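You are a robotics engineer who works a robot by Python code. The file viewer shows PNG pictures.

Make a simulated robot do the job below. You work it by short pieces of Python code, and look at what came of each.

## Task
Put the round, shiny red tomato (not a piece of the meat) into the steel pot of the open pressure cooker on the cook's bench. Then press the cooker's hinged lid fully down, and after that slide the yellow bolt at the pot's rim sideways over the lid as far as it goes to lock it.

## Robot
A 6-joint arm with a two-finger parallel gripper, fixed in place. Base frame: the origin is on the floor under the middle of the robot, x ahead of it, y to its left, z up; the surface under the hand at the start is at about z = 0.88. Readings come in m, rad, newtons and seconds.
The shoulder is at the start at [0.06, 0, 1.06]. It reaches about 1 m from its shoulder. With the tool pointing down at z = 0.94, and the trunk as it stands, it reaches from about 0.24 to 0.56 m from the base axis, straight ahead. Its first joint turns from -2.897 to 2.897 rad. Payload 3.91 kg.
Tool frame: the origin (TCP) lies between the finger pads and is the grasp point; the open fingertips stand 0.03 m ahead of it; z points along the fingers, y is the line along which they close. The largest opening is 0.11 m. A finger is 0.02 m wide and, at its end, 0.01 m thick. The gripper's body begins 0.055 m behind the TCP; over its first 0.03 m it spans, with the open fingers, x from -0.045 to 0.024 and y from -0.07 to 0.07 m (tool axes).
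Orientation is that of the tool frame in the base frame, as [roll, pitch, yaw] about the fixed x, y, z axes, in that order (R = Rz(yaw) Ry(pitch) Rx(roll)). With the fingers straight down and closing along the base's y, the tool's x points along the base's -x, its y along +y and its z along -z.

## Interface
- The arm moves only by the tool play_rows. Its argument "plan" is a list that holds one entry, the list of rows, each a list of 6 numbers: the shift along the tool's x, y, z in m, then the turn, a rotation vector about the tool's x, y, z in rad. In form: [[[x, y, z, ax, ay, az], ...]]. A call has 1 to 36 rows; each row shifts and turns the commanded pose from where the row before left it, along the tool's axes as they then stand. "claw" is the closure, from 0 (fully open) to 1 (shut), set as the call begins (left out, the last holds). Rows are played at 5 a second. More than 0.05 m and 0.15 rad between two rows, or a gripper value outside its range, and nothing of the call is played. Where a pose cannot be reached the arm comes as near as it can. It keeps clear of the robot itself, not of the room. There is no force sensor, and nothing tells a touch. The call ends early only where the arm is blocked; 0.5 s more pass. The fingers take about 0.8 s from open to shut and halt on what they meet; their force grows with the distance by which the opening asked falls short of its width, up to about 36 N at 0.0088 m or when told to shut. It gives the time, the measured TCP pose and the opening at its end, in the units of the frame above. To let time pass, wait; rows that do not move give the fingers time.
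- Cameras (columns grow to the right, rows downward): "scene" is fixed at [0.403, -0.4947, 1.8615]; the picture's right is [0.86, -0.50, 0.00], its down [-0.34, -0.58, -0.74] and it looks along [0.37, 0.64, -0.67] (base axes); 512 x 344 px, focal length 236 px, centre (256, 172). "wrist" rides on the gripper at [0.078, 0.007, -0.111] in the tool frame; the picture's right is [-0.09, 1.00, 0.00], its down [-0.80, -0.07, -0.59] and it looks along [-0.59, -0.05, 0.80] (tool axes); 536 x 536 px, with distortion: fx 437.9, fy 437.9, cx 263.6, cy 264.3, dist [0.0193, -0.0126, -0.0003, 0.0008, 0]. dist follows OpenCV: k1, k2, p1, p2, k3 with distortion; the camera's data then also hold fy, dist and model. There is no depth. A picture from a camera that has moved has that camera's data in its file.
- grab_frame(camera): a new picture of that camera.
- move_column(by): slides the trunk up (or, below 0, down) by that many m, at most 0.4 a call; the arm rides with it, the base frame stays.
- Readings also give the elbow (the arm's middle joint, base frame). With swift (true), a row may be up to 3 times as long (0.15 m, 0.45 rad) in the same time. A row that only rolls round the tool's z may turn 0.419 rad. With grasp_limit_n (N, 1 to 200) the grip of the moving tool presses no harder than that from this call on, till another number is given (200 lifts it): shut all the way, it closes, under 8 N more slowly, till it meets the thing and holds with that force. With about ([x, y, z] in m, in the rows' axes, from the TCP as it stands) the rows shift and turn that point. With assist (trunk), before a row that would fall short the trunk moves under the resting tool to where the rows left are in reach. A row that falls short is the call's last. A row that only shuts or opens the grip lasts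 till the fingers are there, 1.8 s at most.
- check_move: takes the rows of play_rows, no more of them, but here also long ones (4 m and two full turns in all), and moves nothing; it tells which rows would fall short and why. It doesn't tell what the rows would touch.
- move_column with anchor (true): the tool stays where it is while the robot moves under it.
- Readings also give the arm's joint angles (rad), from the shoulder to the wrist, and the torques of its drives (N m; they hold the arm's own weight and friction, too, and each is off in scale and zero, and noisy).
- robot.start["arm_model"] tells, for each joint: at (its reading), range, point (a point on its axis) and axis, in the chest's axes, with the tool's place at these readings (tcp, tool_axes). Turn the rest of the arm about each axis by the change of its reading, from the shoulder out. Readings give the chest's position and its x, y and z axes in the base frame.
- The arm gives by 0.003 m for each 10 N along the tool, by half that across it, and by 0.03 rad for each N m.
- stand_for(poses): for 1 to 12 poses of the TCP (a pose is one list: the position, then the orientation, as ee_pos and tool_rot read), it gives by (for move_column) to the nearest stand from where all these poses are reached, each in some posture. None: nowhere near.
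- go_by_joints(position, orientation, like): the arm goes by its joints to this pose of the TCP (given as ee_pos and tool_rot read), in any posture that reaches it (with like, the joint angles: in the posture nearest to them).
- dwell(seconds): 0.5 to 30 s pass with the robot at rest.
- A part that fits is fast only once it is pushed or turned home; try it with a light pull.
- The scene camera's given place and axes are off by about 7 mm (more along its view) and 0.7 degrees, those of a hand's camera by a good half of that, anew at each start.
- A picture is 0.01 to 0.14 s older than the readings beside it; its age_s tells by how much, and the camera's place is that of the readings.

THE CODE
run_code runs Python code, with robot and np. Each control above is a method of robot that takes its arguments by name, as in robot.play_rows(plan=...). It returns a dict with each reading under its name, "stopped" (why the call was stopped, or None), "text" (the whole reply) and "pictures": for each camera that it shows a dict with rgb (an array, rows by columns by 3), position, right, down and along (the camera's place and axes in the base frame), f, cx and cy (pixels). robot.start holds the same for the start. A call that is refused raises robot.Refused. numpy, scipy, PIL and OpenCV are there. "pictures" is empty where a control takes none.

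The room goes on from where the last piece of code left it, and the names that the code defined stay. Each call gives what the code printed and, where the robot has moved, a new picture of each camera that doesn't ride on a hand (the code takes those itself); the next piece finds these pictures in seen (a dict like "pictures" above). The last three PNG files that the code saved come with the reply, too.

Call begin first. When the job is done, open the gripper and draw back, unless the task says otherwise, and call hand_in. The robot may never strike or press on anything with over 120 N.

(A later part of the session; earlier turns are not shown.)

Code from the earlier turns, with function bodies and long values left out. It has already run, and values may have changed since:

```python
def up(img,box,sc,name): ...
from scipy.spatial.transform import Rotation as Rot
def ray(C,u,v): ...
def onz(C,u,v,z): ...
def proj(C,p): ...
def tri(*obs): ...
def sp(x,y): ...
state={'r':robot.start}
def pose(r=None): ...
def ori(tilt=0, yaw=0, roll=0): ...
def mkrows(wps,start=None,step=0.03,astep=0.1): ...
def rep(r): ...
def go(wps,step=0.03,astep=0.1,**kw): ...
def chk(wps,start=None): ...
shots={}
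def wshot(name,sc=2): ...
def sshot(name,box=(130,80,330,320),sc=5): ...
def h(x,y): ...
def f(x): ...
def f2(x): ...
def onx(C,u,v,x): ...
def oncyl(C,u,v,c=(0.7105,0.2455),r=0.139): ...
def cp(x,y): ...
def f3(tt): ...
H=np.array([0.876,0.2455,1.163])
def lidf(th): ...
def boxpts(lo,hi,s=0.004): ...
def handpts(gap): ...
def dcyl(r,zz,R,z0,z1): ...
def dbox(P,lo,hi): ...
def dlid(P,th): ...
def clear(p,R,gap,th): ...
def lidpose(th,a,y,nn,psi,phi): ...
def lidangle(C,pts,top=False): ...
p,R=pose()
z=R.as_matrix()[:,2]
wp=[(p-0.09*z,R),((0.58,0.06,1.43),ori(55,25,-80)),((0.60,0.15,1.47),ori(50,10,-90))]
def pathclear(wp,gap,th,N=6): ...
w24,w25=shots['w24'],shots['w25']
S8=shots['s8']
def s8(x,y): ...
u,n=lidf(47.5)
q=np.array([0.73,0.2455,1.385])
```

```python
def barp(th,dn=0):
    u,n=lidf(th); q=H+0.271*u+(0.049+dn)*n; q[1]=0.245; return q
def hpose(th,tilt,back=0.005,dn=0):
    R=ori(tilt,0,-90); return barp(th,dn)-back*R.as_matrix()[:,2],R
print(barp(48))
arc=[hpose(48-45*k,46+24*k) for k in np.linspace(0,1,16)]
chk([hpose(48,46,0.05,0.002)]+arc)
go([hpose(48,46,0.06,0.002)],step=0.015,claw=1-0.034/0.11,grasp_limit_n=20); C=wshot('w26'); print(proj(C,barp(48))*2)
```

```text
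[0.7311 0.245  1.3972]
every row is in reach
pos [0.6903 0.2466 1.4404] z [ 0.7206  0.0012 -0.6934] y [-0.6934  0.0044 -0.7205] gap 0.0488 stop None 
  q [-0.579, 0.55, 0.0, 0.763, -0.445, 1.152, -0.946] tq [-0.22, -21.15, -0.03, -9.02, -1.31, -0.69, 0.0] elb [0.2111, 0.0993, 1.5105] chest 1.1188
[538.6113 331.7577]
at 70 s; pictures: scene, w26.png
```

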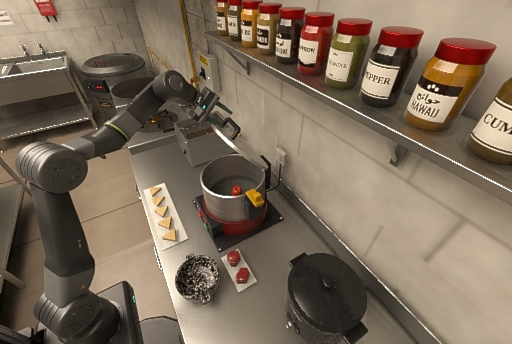

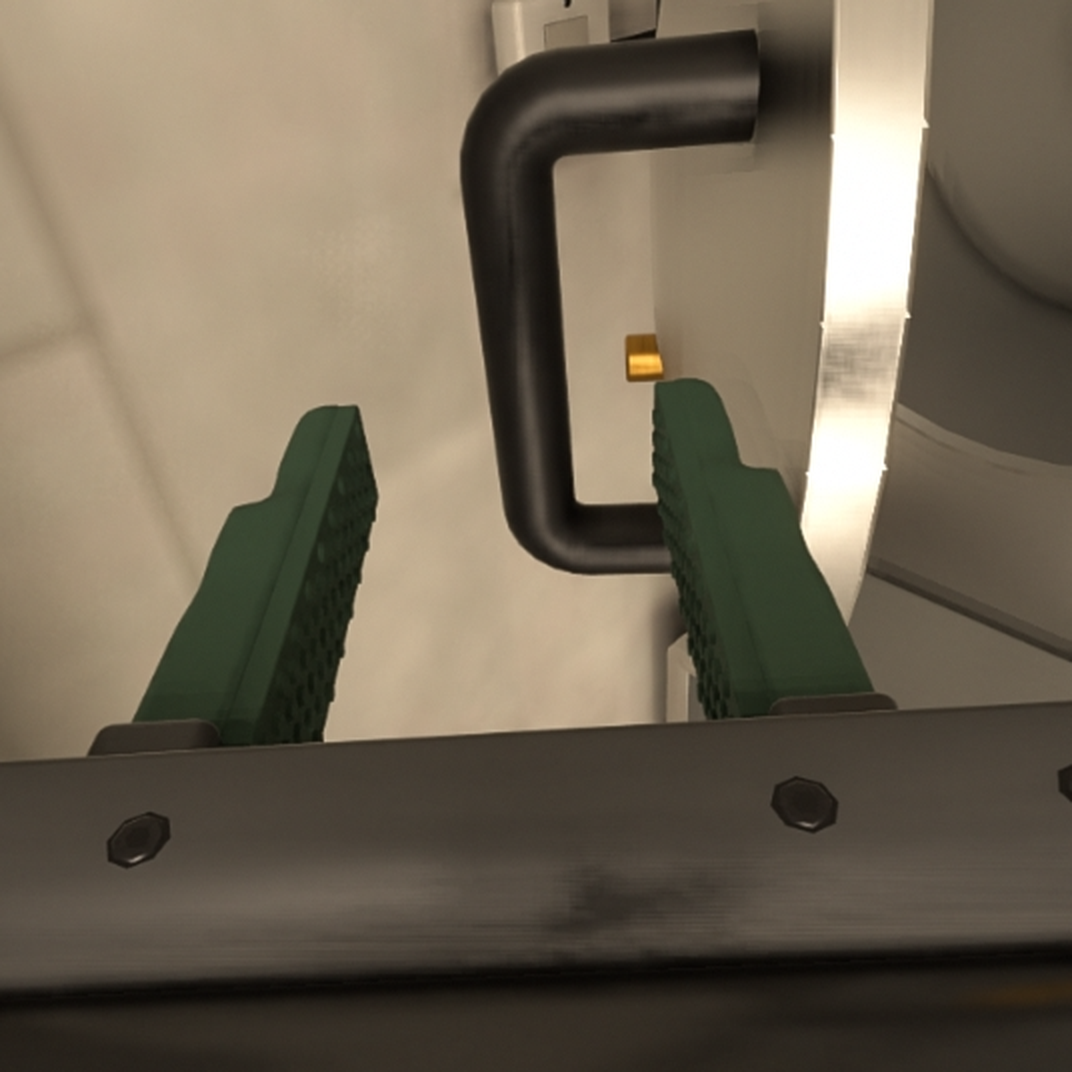

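```python
print(state['r']['text'])
r=robot.play_rows(plan=[[[0]*6]*5],claw=1-0.034/0.11,grasp_limit_n=200); rep(r); print(r['text']); C=wshot('w27')
```

```text
t: 70.2
ee_pos: [0.6903, 0.2466, 1.4404]
tool_rot: [-2.337, 0.004, -1.573]
finger_gap: 0.0488
joint angles: [-0.579, 0.55, 0.0, 0.763, -0.445, 1.152, -0.946]
joint torques: [-0.22, -21.15, -0.03, -9.02, -1.31, -0.69, 0.0]
elbow: [0.2111, 0.0993, 1.5105]
joints allow a turn about the tool's z of: [3.84, -1.92]
trunk travel left (down, up): [-0.535, 0.005]
chest position: [0.0023, 0.0017, 1.1188]
chest axes: [[1.0, 0.0, -0.0012], [0.0, 1.0, -0.0008], [0.0012, 0.0008, 1.0]]
pos [0.6894 0.2457 1.4401] z [ 0.7185 -0.0002 -0.6956] y [-0.6955  0.0058 -0.7185] gap 0.0343 stop None 
  q [-0.579, 0.55, 0.0, 0.761, -0.443, 1.155, -0.949] tq [0.53, -21.04, 0.47, -9.07, -1.3, -0.58, -0.07] elb [0.2119, 0.1014, 1.5134] chest 1.1188
t: 72.4
ee_pos: [0.6894, 0.2457, 1.4401]
tool_rot: [-2.34, 0.004, -1.575]
finger_gap: 0.0343
joint angles: [-0.579, 0.55, 0.0, 0.761, -0.443, 1.155, -0.949]
joint torques: [0.53, -21.04, 0.47, -9.07, -1.3, -0.58, -0.07]
elbow: [0.2119, 0.1014, 1.5134]
joints allow a turn about the tool's z of: [3.84, -1.92]
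trunk travel left (down, up): [-0.535, 0.005]
chest position: [0.002, 0.0017, 1.1188]
chest axes: [[1.0, 0.0, -0.001], [0.0, 1.0, -0.0008], [0.001, 0.0008, 1.0]]
at 72 s; pictures: scene, w27.png
```

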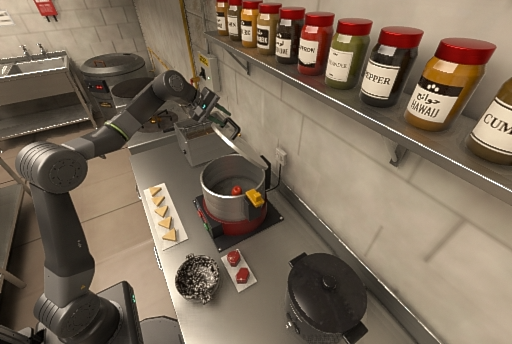

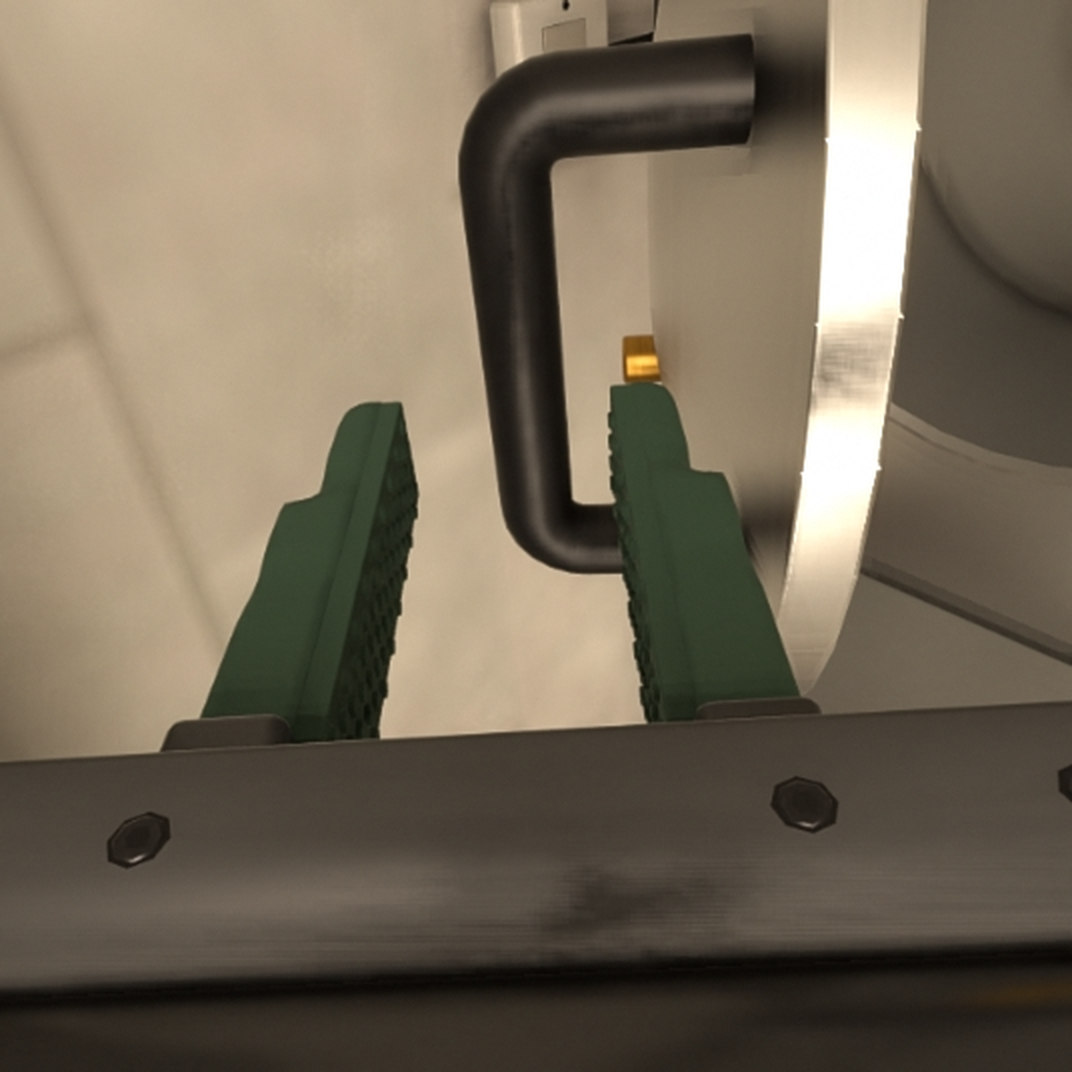

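```python
go([hpose(48,46,0.004,0.002)],step=0.008); wshot('w28')
r=robot.play_rows(plan=[[[0]*6]*4],claw=1-0.021/0.11); rep(r); wshot('w29'); sshot('s9',(190,80,330,220),7)
```

```text
pos [0.7307 0.2456 1.4006] z [ 0.7219 -0.003  -0.692 ] y [-0.692   0.0029 -0.7219] gap 0.0343 stop None 
  q [-0.543, 0.632, 0.0, 0.744, -0.44, 1.08, -0.955] tq [-0.67, -23.41, 0.04, -8.88, -1.43, -0.74, 0.02] elb [0.2403, 0.112, 1.4943] chest 1.1188
pos [0.7308 0.2463 1.4001] z [ 0.7212 -0.0037 -0.6927] y [-0.6927  0.0022 -0.7212] gap 0.0217 stop None 
  q [-0.543, 0.635, 0.0, 0.742, -0.44, 1.082, -0.955] tq [0.32, -24.1, 0.05, -10.56, -1.79, -1.23, -0.06] elb [0.2458, 0.1097, 1.497] chest 1.1188
at 76 s; pictures: scene, w28.png, w29.png, s9.png
```

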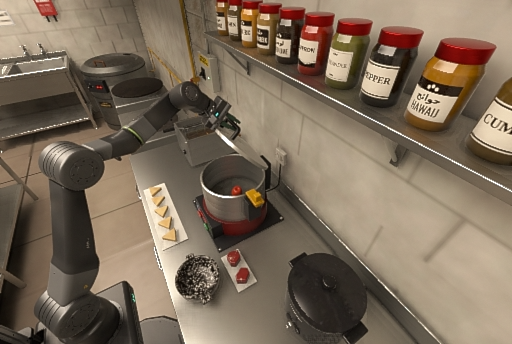

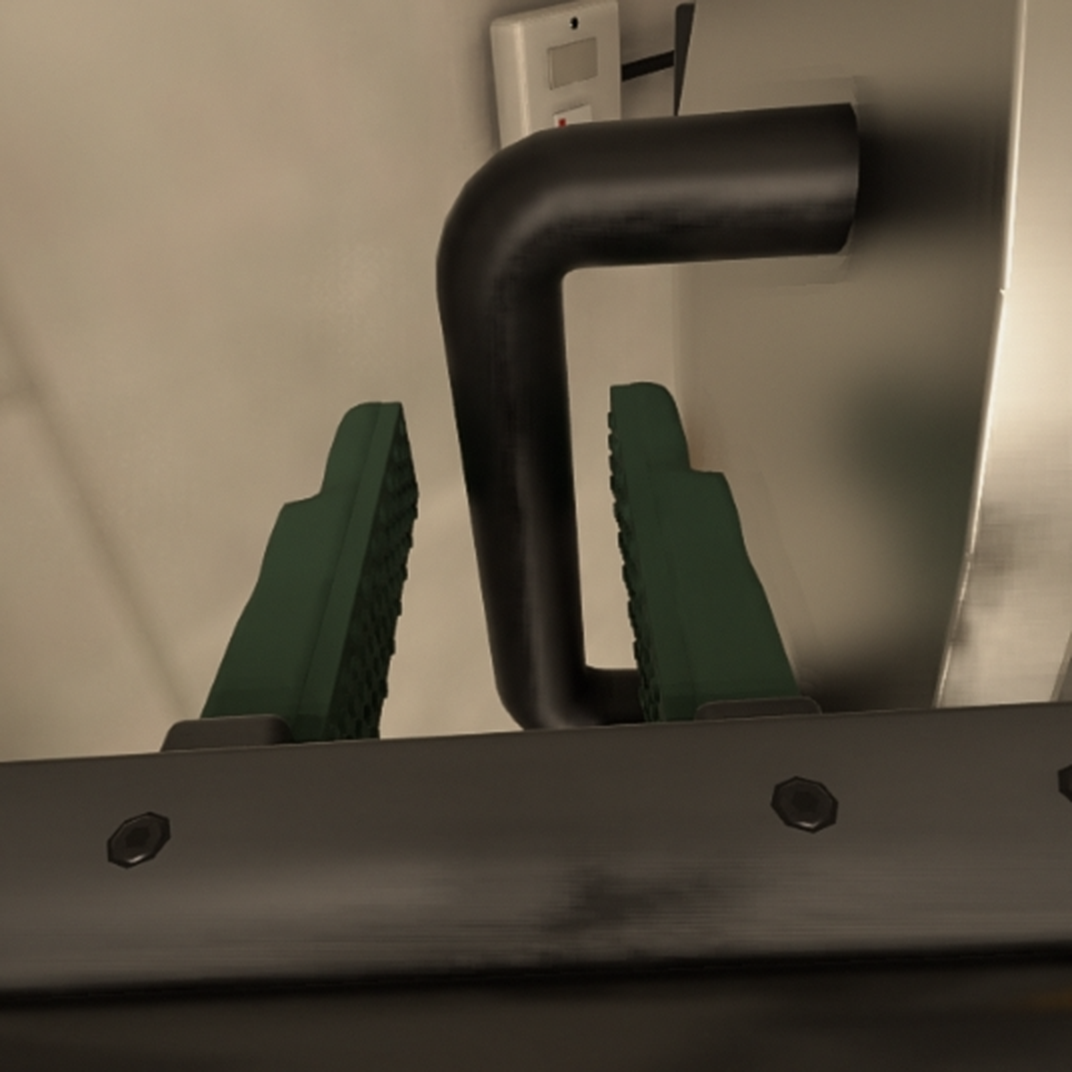

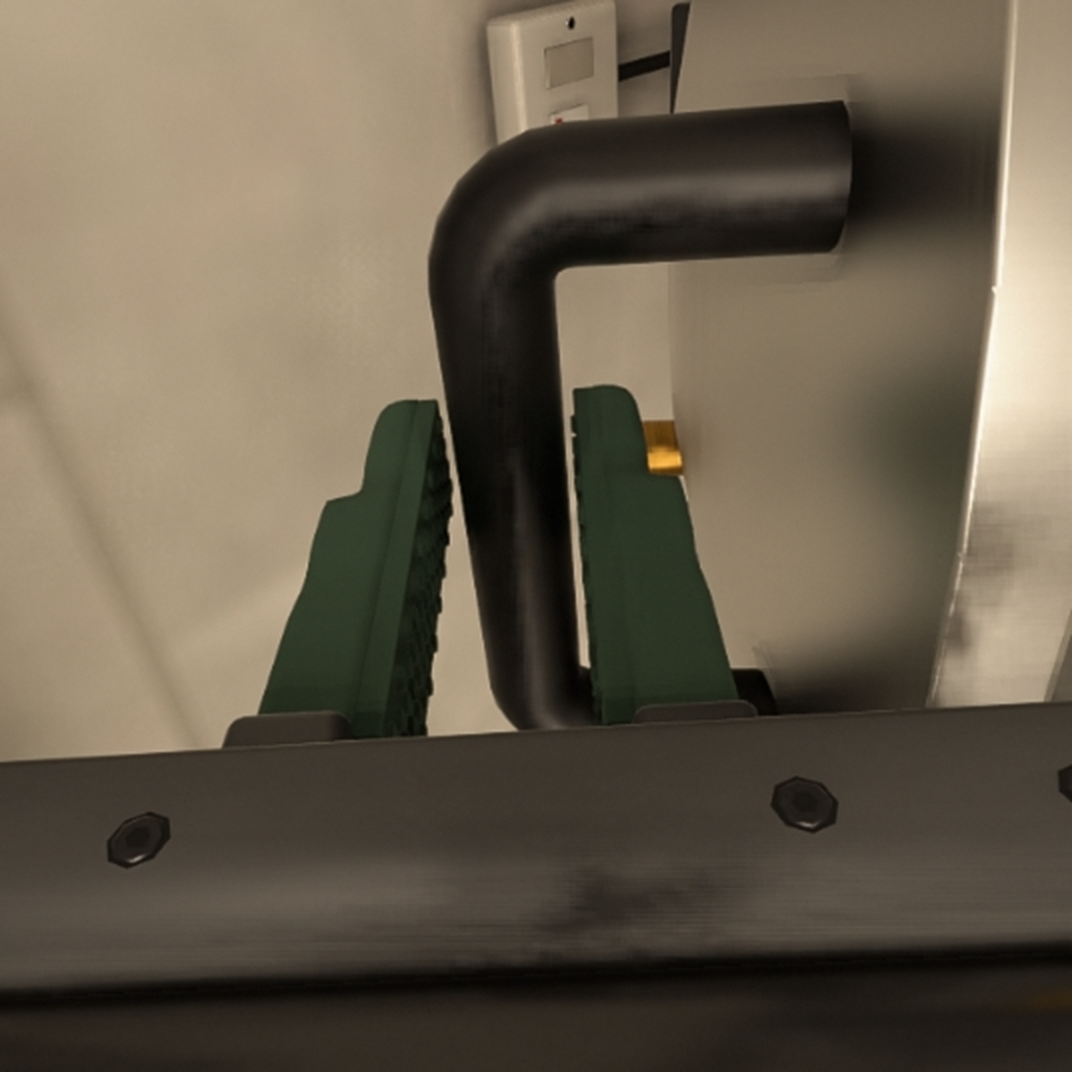

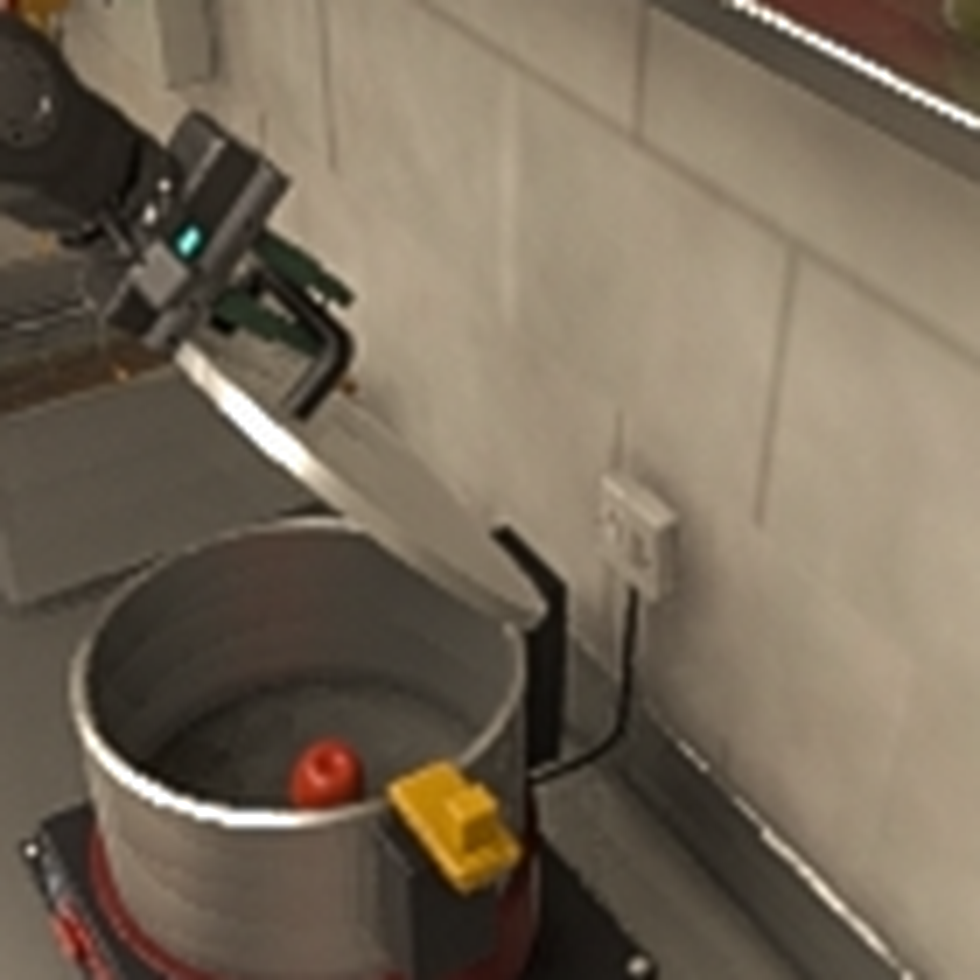

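```python
def tl(th): return 46+(48-th)/48*32
arc=[hpose(th,tl(th),0.004,0.001) for th in np.linspace(46,20,10)]
chk(arc+[hpose(th,tl(th),0.004,0.001) for th in np.linspace(18,-2,6)])
r=robot.play_rows(plan=[[[0]*6]*3],claw=1-0.026/0.11); rep(r)
go(arc,step=0.008); wshot('w30'); sshot('s10',(170,100,310,240),7)
```

```text
every row is in reach
pos [0.7307 0.2459 1.401 ] z [ 0.7192  0.0007 -0.6948] y [-0.6948 -0.0062 -0.7192] gap 0.0259 stop None 
  q [-0.541, 0.634, 0.0, 0.74, -0.431, 1.08, -0.967] tq [0.28, -22.38, 0.24, -9.47, -1.25, -0.52, -0.08] elb [0.2423, 0.1089, 1.4946] chest 1.1188
pos [0.6337 0.2464 1.3048] z [ 0.9038 -0.0061 -0.4279] y [-0.4279  0.004  -0.9038] gap 0.0259 stop None 
  q [-0.583, 0.414, 0.0, 1.602, -1.449, 0.531, 0.136] tq [0.24, -17.15, 0.16, -8.61, -0.61, 0.07, -0.03] elb [0.1676, 0.0706, 1.5368] chest 1.1203
at 81 s; pictures: scene, w30.png, s10.png
```

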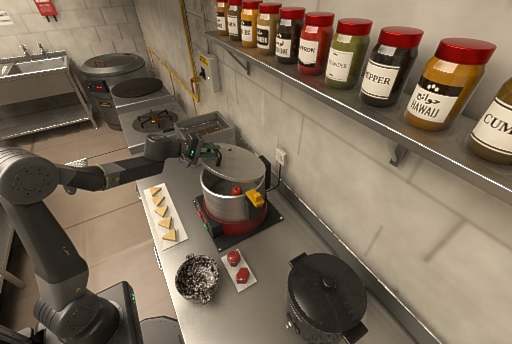

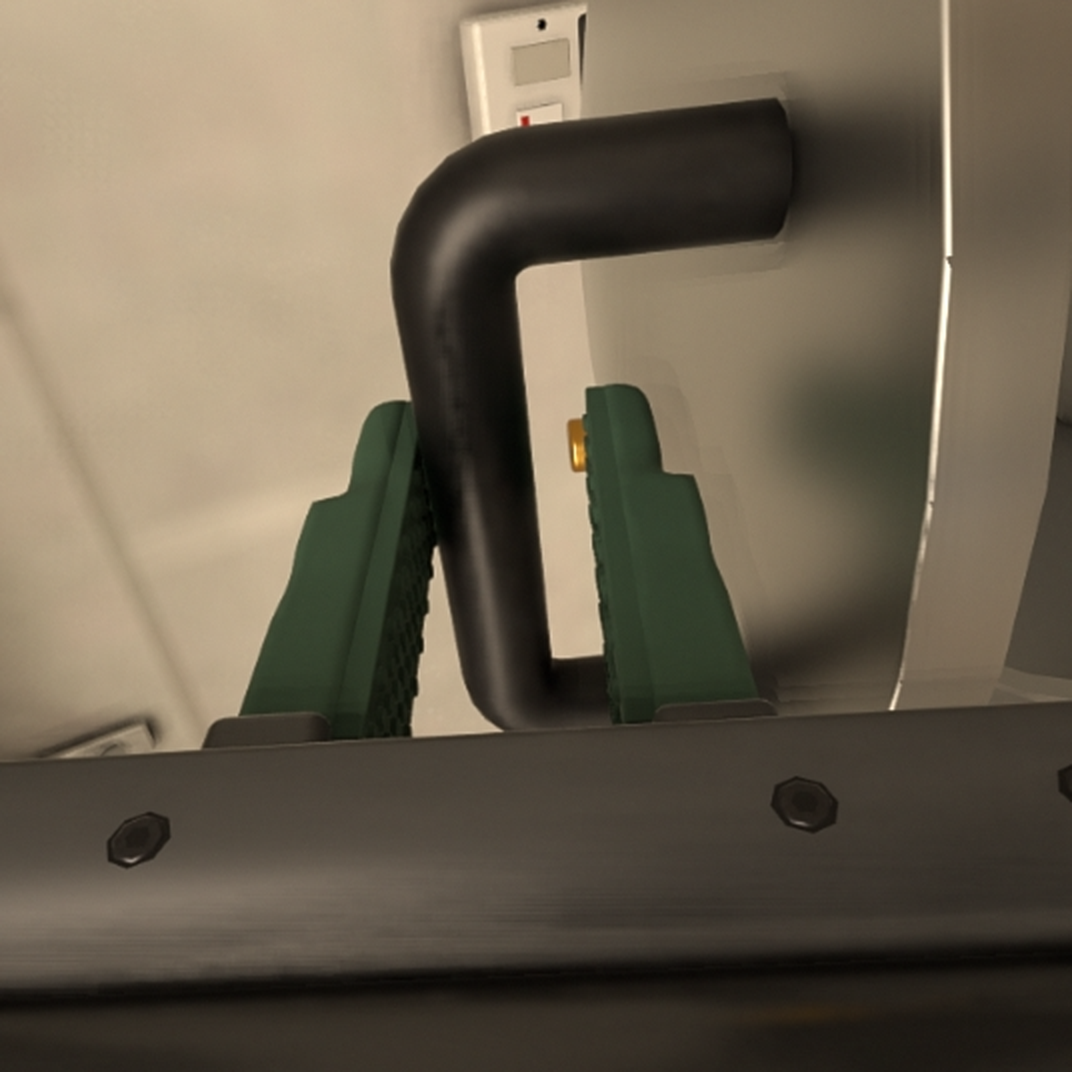

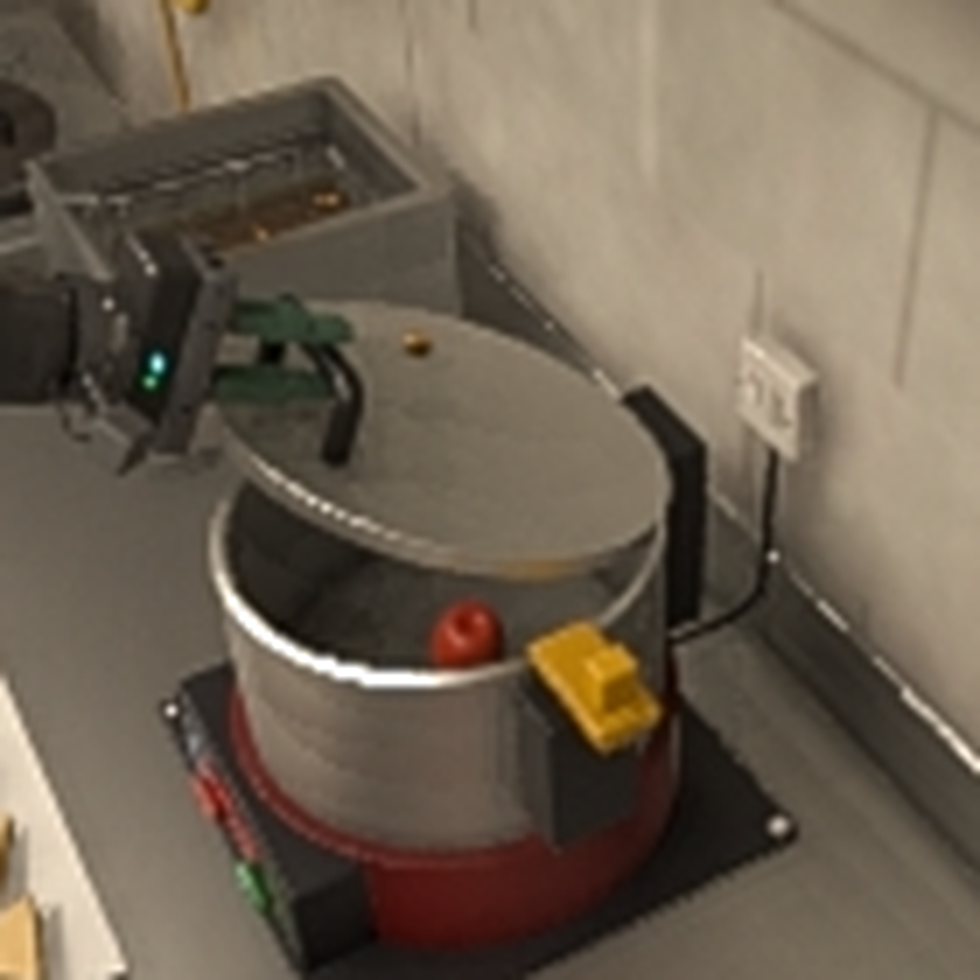

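```python
go([hpose(th,tl(th),0.004,0.001) for th in np.linspace(18,2,7)],step=0.006); wshot('w31'); sshot('s11',(170,120,310,260),7)
```

```text
pos [0.6029 0.2435 1.2241] z [ 0.9729  0.0005 -0.2311] y [-0.2311  0.003  -0.9729] gap 0.0259 stop None 
  q [-0.511, 0.494, 0.0, 1.847, -2.299, 0.691, 0.99] tq [0.18, -16.52, 0.11, -6.64, 0.04, 0.84, -0.09] elb [0.1965, 0.0788, 1.5242] chest 1.1203
at 86 s; pictures: scene, w31.png, s11.png
```

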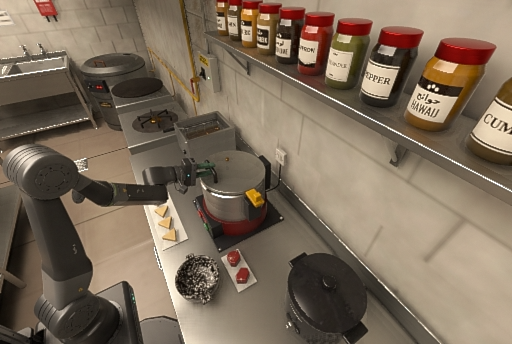

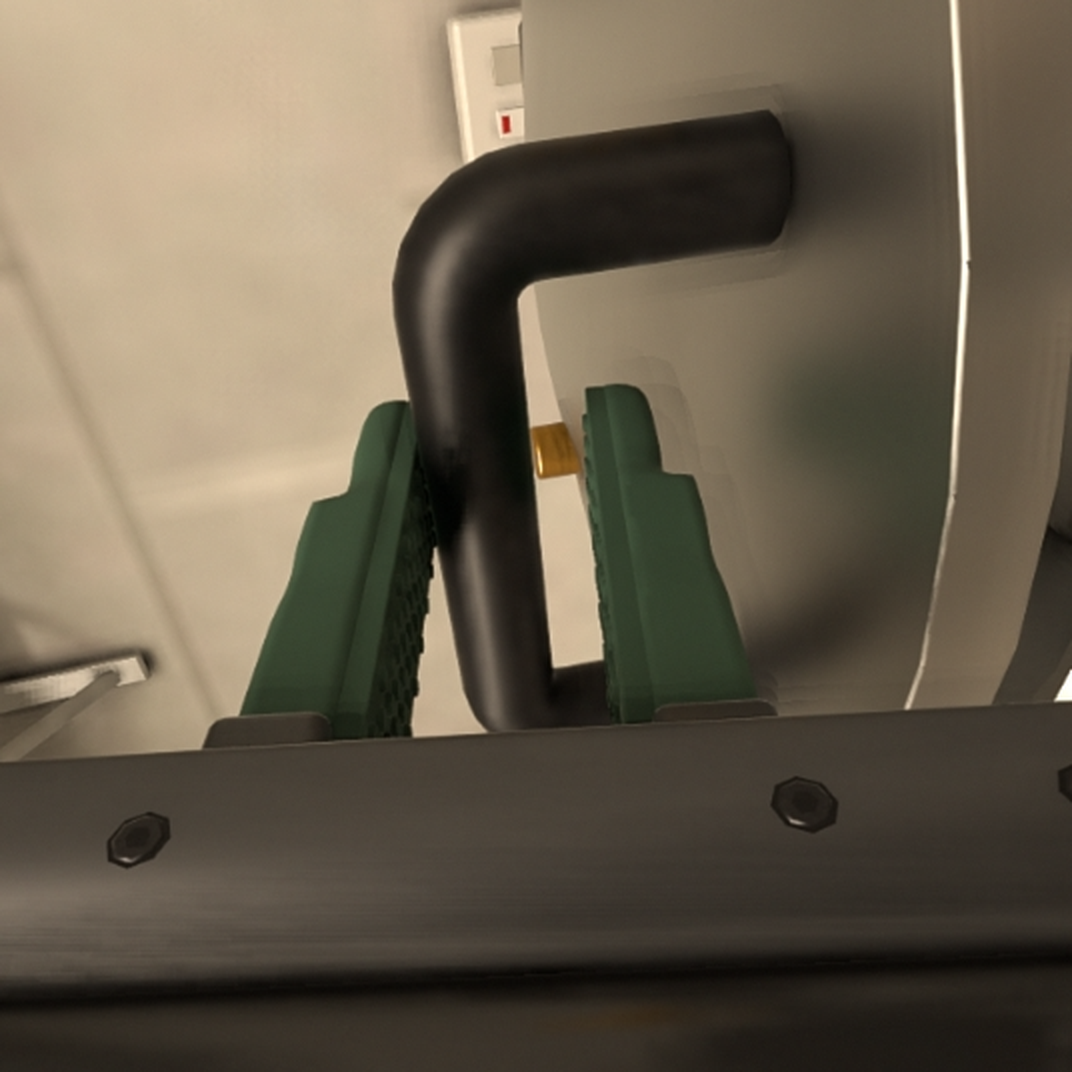

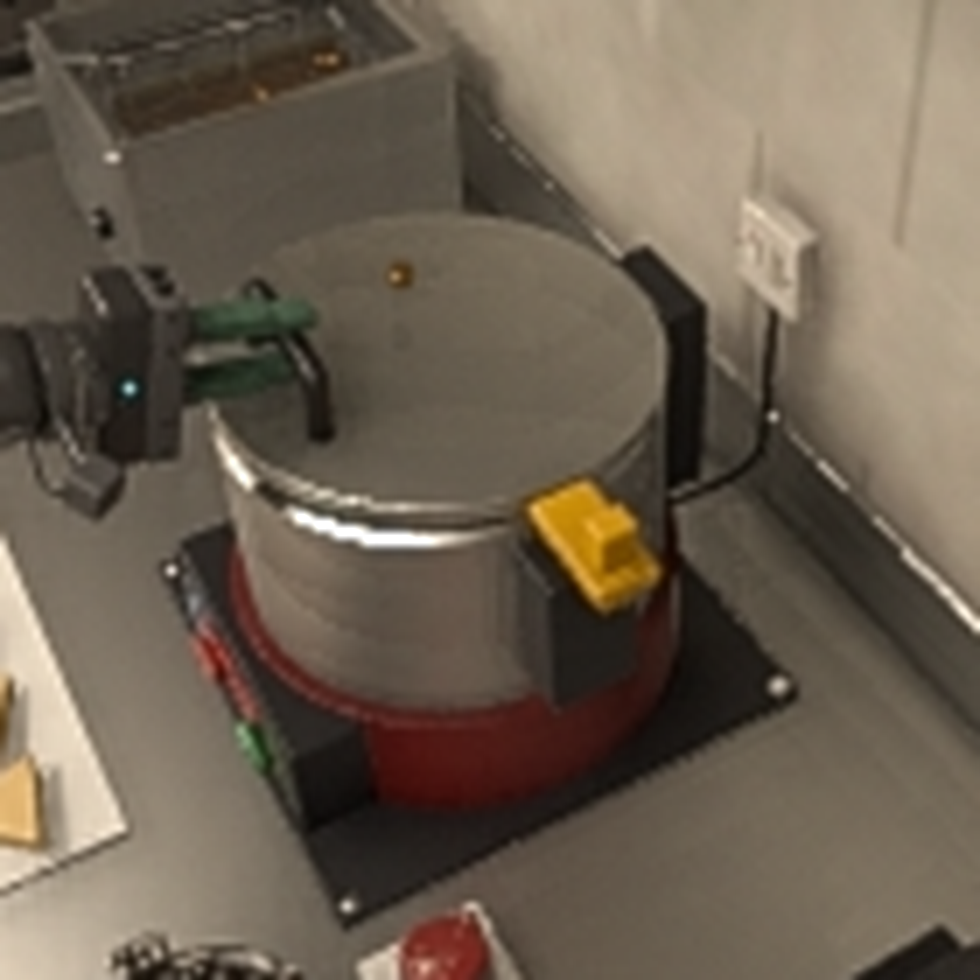

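```python
def nudge(d,n=2,**kw):
    p,R=pose(); v=R.inv().apply(np.array(d)/n)
    r=robot.play_rows(plan=[[[float(x) for x in v]+[0,0,0]]*n],**kw); rep(r); return r
for i in range(3): nudge([0,0,-0.005])
wshot('w32'); sshot('s12',(170,120,310,260),7)
```

```text
pos [0.6027 0.2432 1.2182] z [ 0.9729 -0.0005 -0.2311] y [-0.2311  0.0032 -0.9729] gap 0.0259 stop None 
  q [-0.511, 0.503, 0.0, 1.85, -2.309, 0.7, 1.005] tq [-0.53, -16.67, 0.12, -6.08, 0.01, 0.86, -0.02] elb [0.2034, 0.0801, 1.5199] chest 1.1203
pos [0.6035 0.2433 1.2134] z [ 0.9729  0.0005 -0.2311] y [-0.2311  0.003  -0.9729] gap 0.0259 stop None 
  q [-0.51, 0.513, 0.0, 1.852, -2.323, 0.707, 1.021] tq [0.03, -16.71, 0.09, -6.16, -0.01, 0.94, 0.02] elb [0.206, 0.083, 1.5198] chest 1.1203
pos [0.6034 0.2445 1.2078] z [ 0.9729  0.0005 -0.2311] y [-0.2311  0.003  -0.9729] gap 0.0259 stop None 
  q [-0.51, 0.52, 0.0, 1.855, -2.334, 0.714, 1.033] tq [-0.19, -16.94, 0.05, -5.86, -0.02, 0.88, -0.02] elb [0.2081, 0.0835, 1.519] chest 1.1203
at 88 s; pictures: scene, w32.png, s12.png
```

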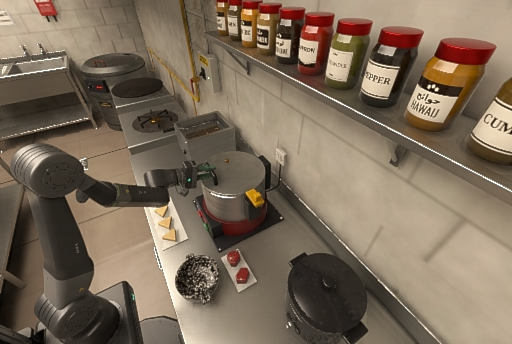

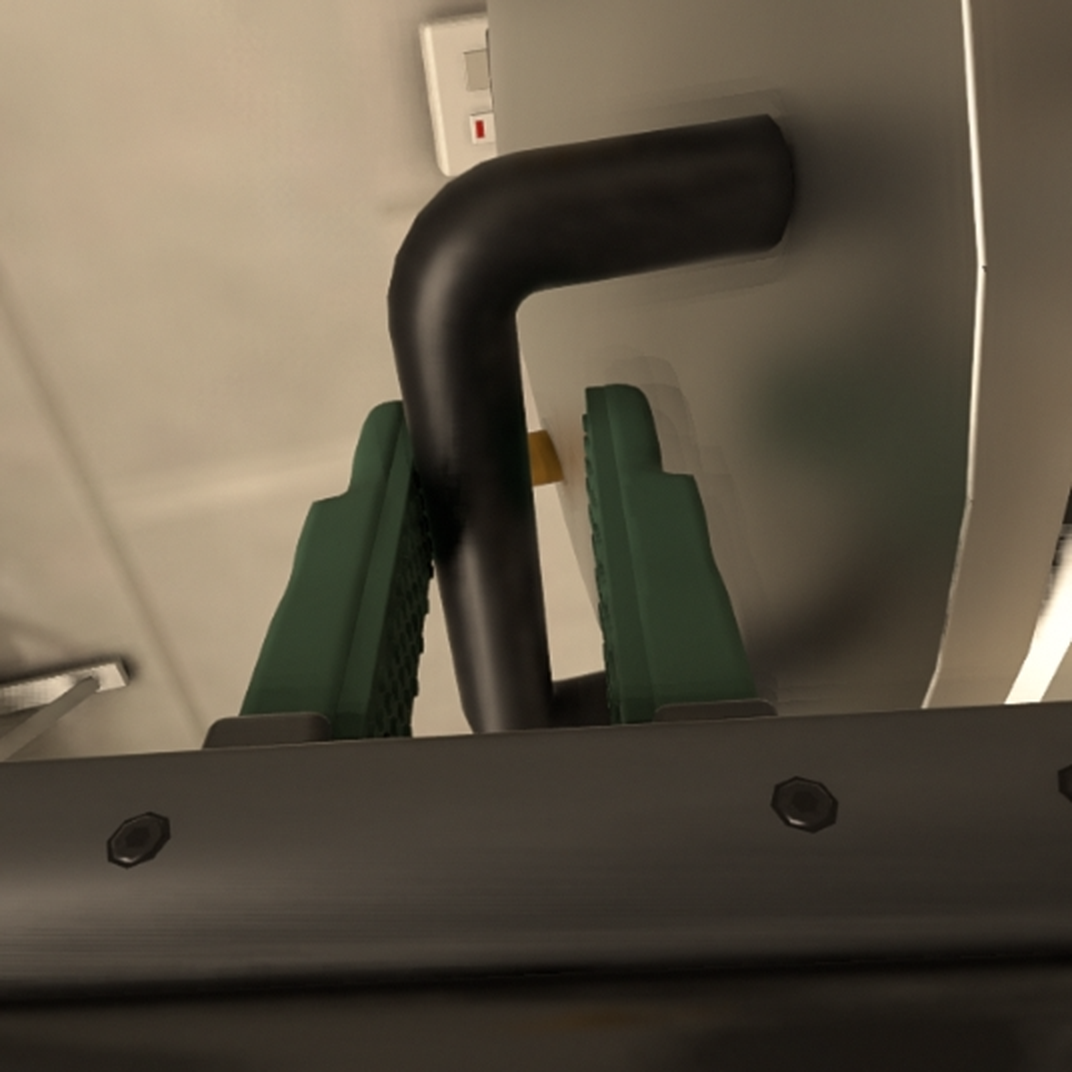

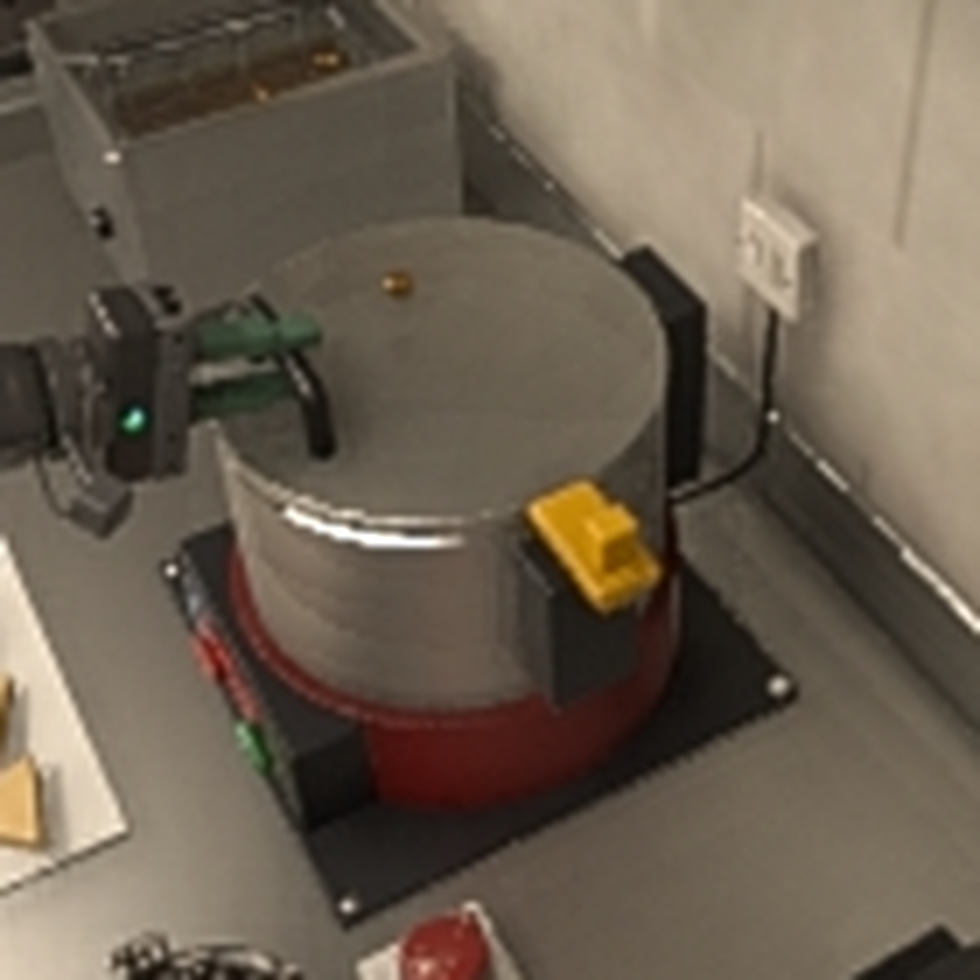

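```python
for i in range(4):
    r=nudge([-0.0005,0,-0.004])
    if r['joint torques'][3]>1.0 or r['stopped']: break
wshot('w33'); sshot('s13',(170,120,310,260),7)
```

```text
pos [0.6036 0.2434 1.2055] z [ 0.9732 -0.0003 -0.2301] y [-0.2301  0.0042 -0.9732] gap 0.0261 stop None 
  q [-0.508, 0.527, 0.0, 1.859, -2.346, 0.721, 1.047] tq [0.74, -15.92, 0.32, -4.73, 0.28, 0.68, -0.06] elb [0.2134, 0.0817, 1.5177] chest 1.1203
pos [0.603  0.2431 1.2035] z [ 0.9745  0.0002 -0.2243] y [-0.2243  0.0061 -0.9745] gap 0.027 stop None 
  q [-0.508, 0.531, 0.0, 1.861, -2.353, 0.731, 1.058] tq [0.3, -12.66, 0.28, -0.9, 0.53, -0.6, -0.07] elb [0.2121, 0.0854, 1.5172] chest 1.1205
pos [0.6036 0.2447 1.2032] z [ 0.9756  0.0018 -0.2194] y [-0.2194  0.0088 -0.9756] gap 0.0281 stop None 
  q [-0.508, 0.536, 0.0, 1.859, -2.361, 0.74, 1.07] tq [-0.48, -7.04, 0.16, 2.2, 0.56, -2.26, -0.13] elb [0.2133, 0.0874, 1.5188] chest 1.1196
at 90 s; pictures: scene, w33.png, s13.png
```

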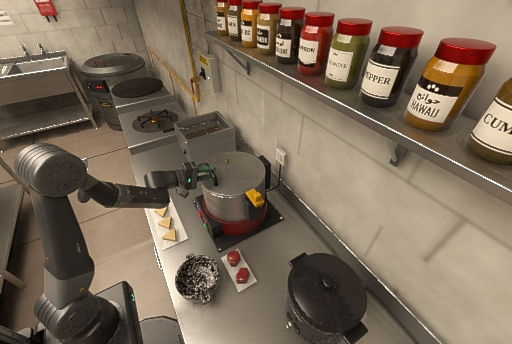

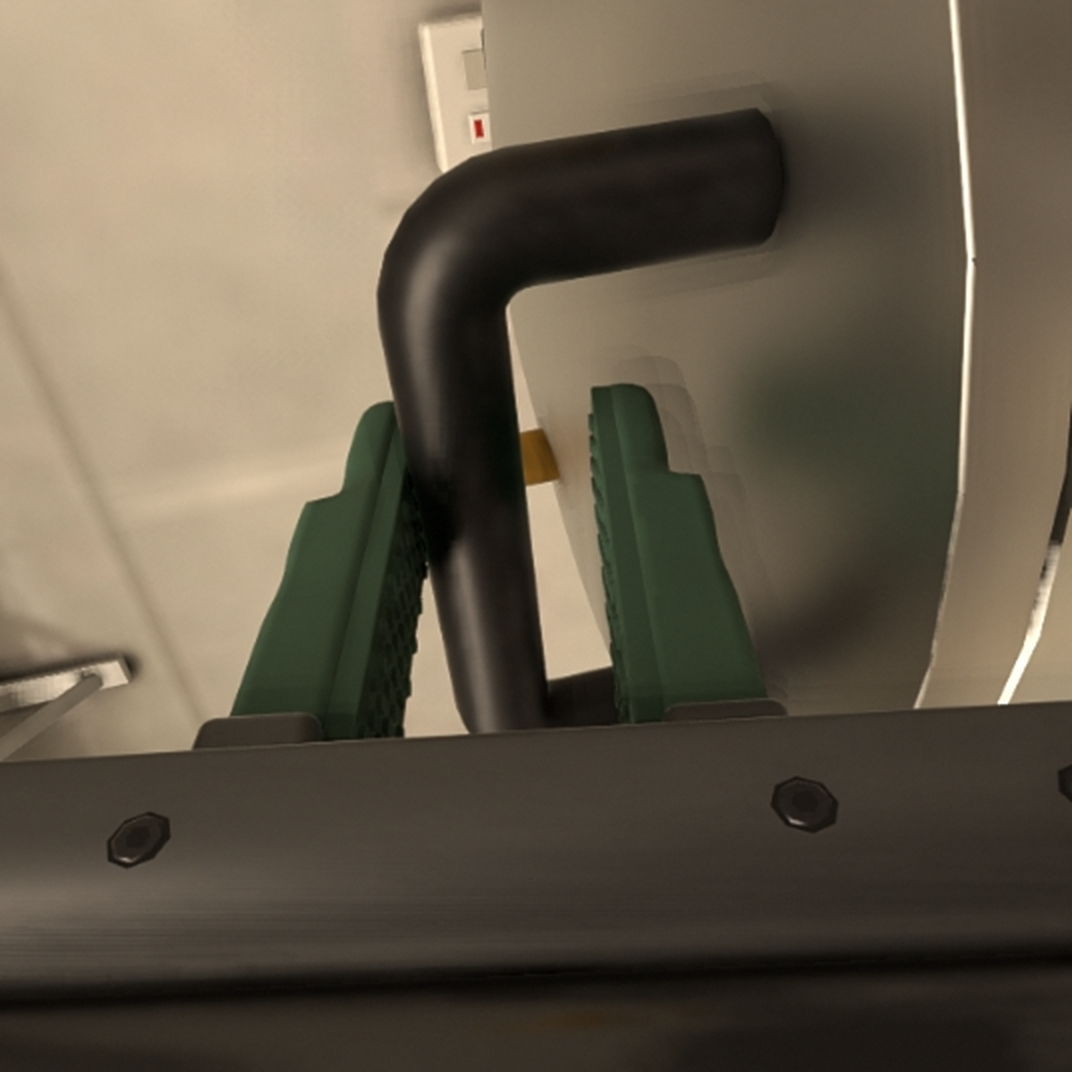

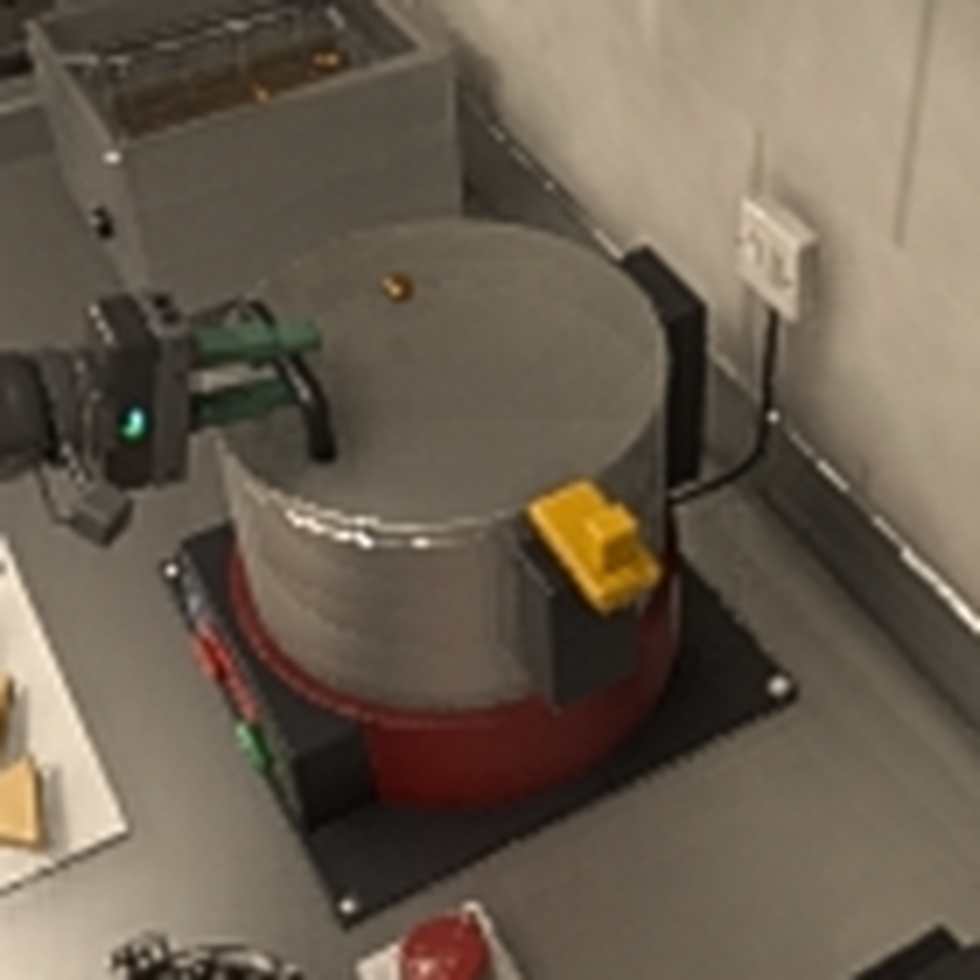

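```python
nudge([0,0,0.008],3)
p,R=pose(); nudge([0,0,1.2085-p[2]],2); wshot('w34')
```

```text
pos [0.6036 0.2435 1.2045] z [ 0.9738 -0.     -0.2272] y [-0.2272  0.0051 -0.9738] gap 0.0263 stop None 
  q [-0.508, 0.529, 0.0, 1.859, -2.346, 0.726, 1.051] tq [-1.02, -15.47, -0.06, -4.62, -0.02, 0.11, -0.13] elb [0.2118, 0.0847, 1.5179] chest 1.1198
pos [0.6021 0.2438 1.2083] z [ 0.9729 -0.0002 -0.2311] y [-0.2311  0.0042 -0.9729] gap 0.0256 stop None 
  q [-0.51, 0.52, 0.0, 1.859, -2.335, 0.716, 1.037] tq [-0.89, -17.01, 0.1, -6.08, 0.05, 1.0, -0.08] elb [0.209, 0.0807, 1.5183] chest 1.12
at 92 s; pictures: scene, w34.png
```

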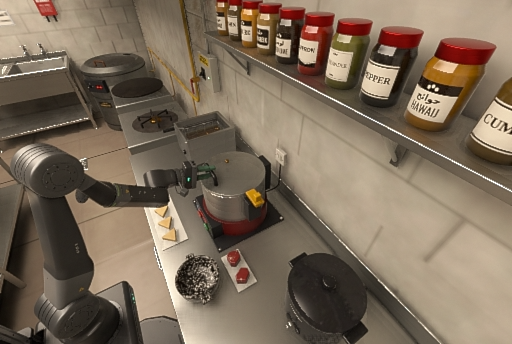

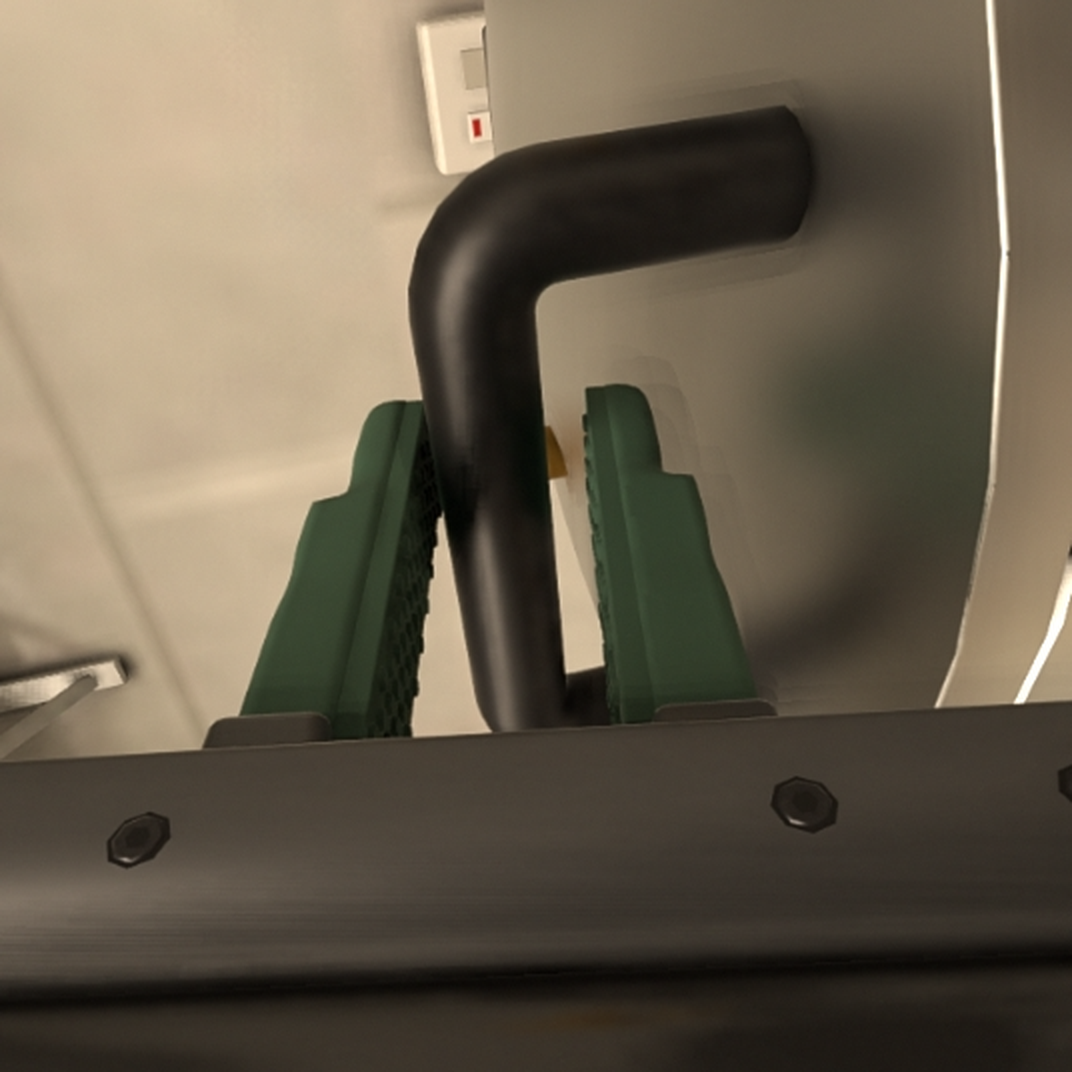

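```python
p,R=pose(); z=R.as_matrix()[:,2]
go([(p+[0,0,0.002],R)],claw=1-0.032/0.11)
go([(p+[0,0,0.002]-0.07*z,R)],step=0.01)
wp=[((0.55,0.24,1.33),ori(50,0,-90)),((0.60,0.08,1.34),ori(25,0,-20)),((0.64,0.04,1.30),ori(15,0,0))]
print(pathclear(wp,0.04,0)); chk(wp)
```

```text
pos [0.601  0.2444 1.2108] z [ 0.9725 -0.0007 -0.233 ] y [-0.233   0.0022 -0.9725] gap 0.0317 stop None 
  q [-0.511, 0.515, 0.0, 1.857, -2.325, 0.712, 1.025] tq [-0.07, -17.24, 0.24, -6.23, 0.07, 0.91, -0.03] elb [0.2054, 0.0814, 1.5185] chest 1.12
pos [0.5362 0.2431 1.2264] z [ 0.9725 -0.0007 -0.233 ] y [-0.233   0.0022 -0.9725] gap 0.0317 stop None 
  q [-0.613, 0.393, 0.0, 2.0, -2.222, 0.778, 0.984] tq [-0.27, -13.61, 0.33, -6.11, -0.08, 0.9, -0.01] elb [0.1564, 0.0695, 1.5383] chest 1.12
{'f-': array([ 89,  46, 103,  70]), 'f+': array([42, 35, 56, 70]), 'body': array([101, 119, 108, 153]), 'wrist': array([147, 164, 154, 198]), 'cam': array([148, 159, 158, 201])}
every row is in reach
at 95 s; pictures: scene
```

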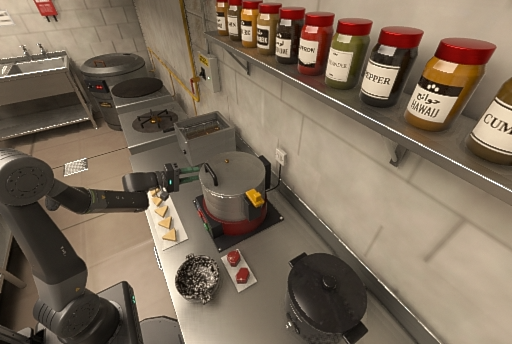

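```python
go(wp,step=0.025,claw=0.0); wshot('w35')
go([((0.60,0.06,1.215),ori(35,0,0))],step=0.02); wshot('w36'); sshot('s14',(170,120,310,260),7)
```

```text
pos [0.6411 0.0415 1.2979] z [ 0.2638  0.0039 -0.9646] y [-0.009   1.      0.0015] gap 0.1103 stop None 
  q [-0.201, 0.496, 0.0, 1.018, -0.049, 1.367, 0.195] tq [-0.28, -19.99, 0.11, -8.56, -1.18, -0.25, -0.01] elb [0.2183, 0.0312, 1.5234] chest 1.1206
pos [0.5985 0.0584 1.2151] z [ 0.5737 -0.0032 -0.8191] y [ 0.0049  1.     -0.0005] gap 0.1103 stop None 
  q [-0.288, 0.337, 0.0, 1.6, -0.283, 0.634, 0.471] tq [-0.52, -15.37, 0.15, -8.24, -1.04, -0.56, 0.06] elb [0.1514, 0.026, 1.5433] chest 1.1206
at 102 s; pictures: scene, w35.png, w36.png, s14.png
```

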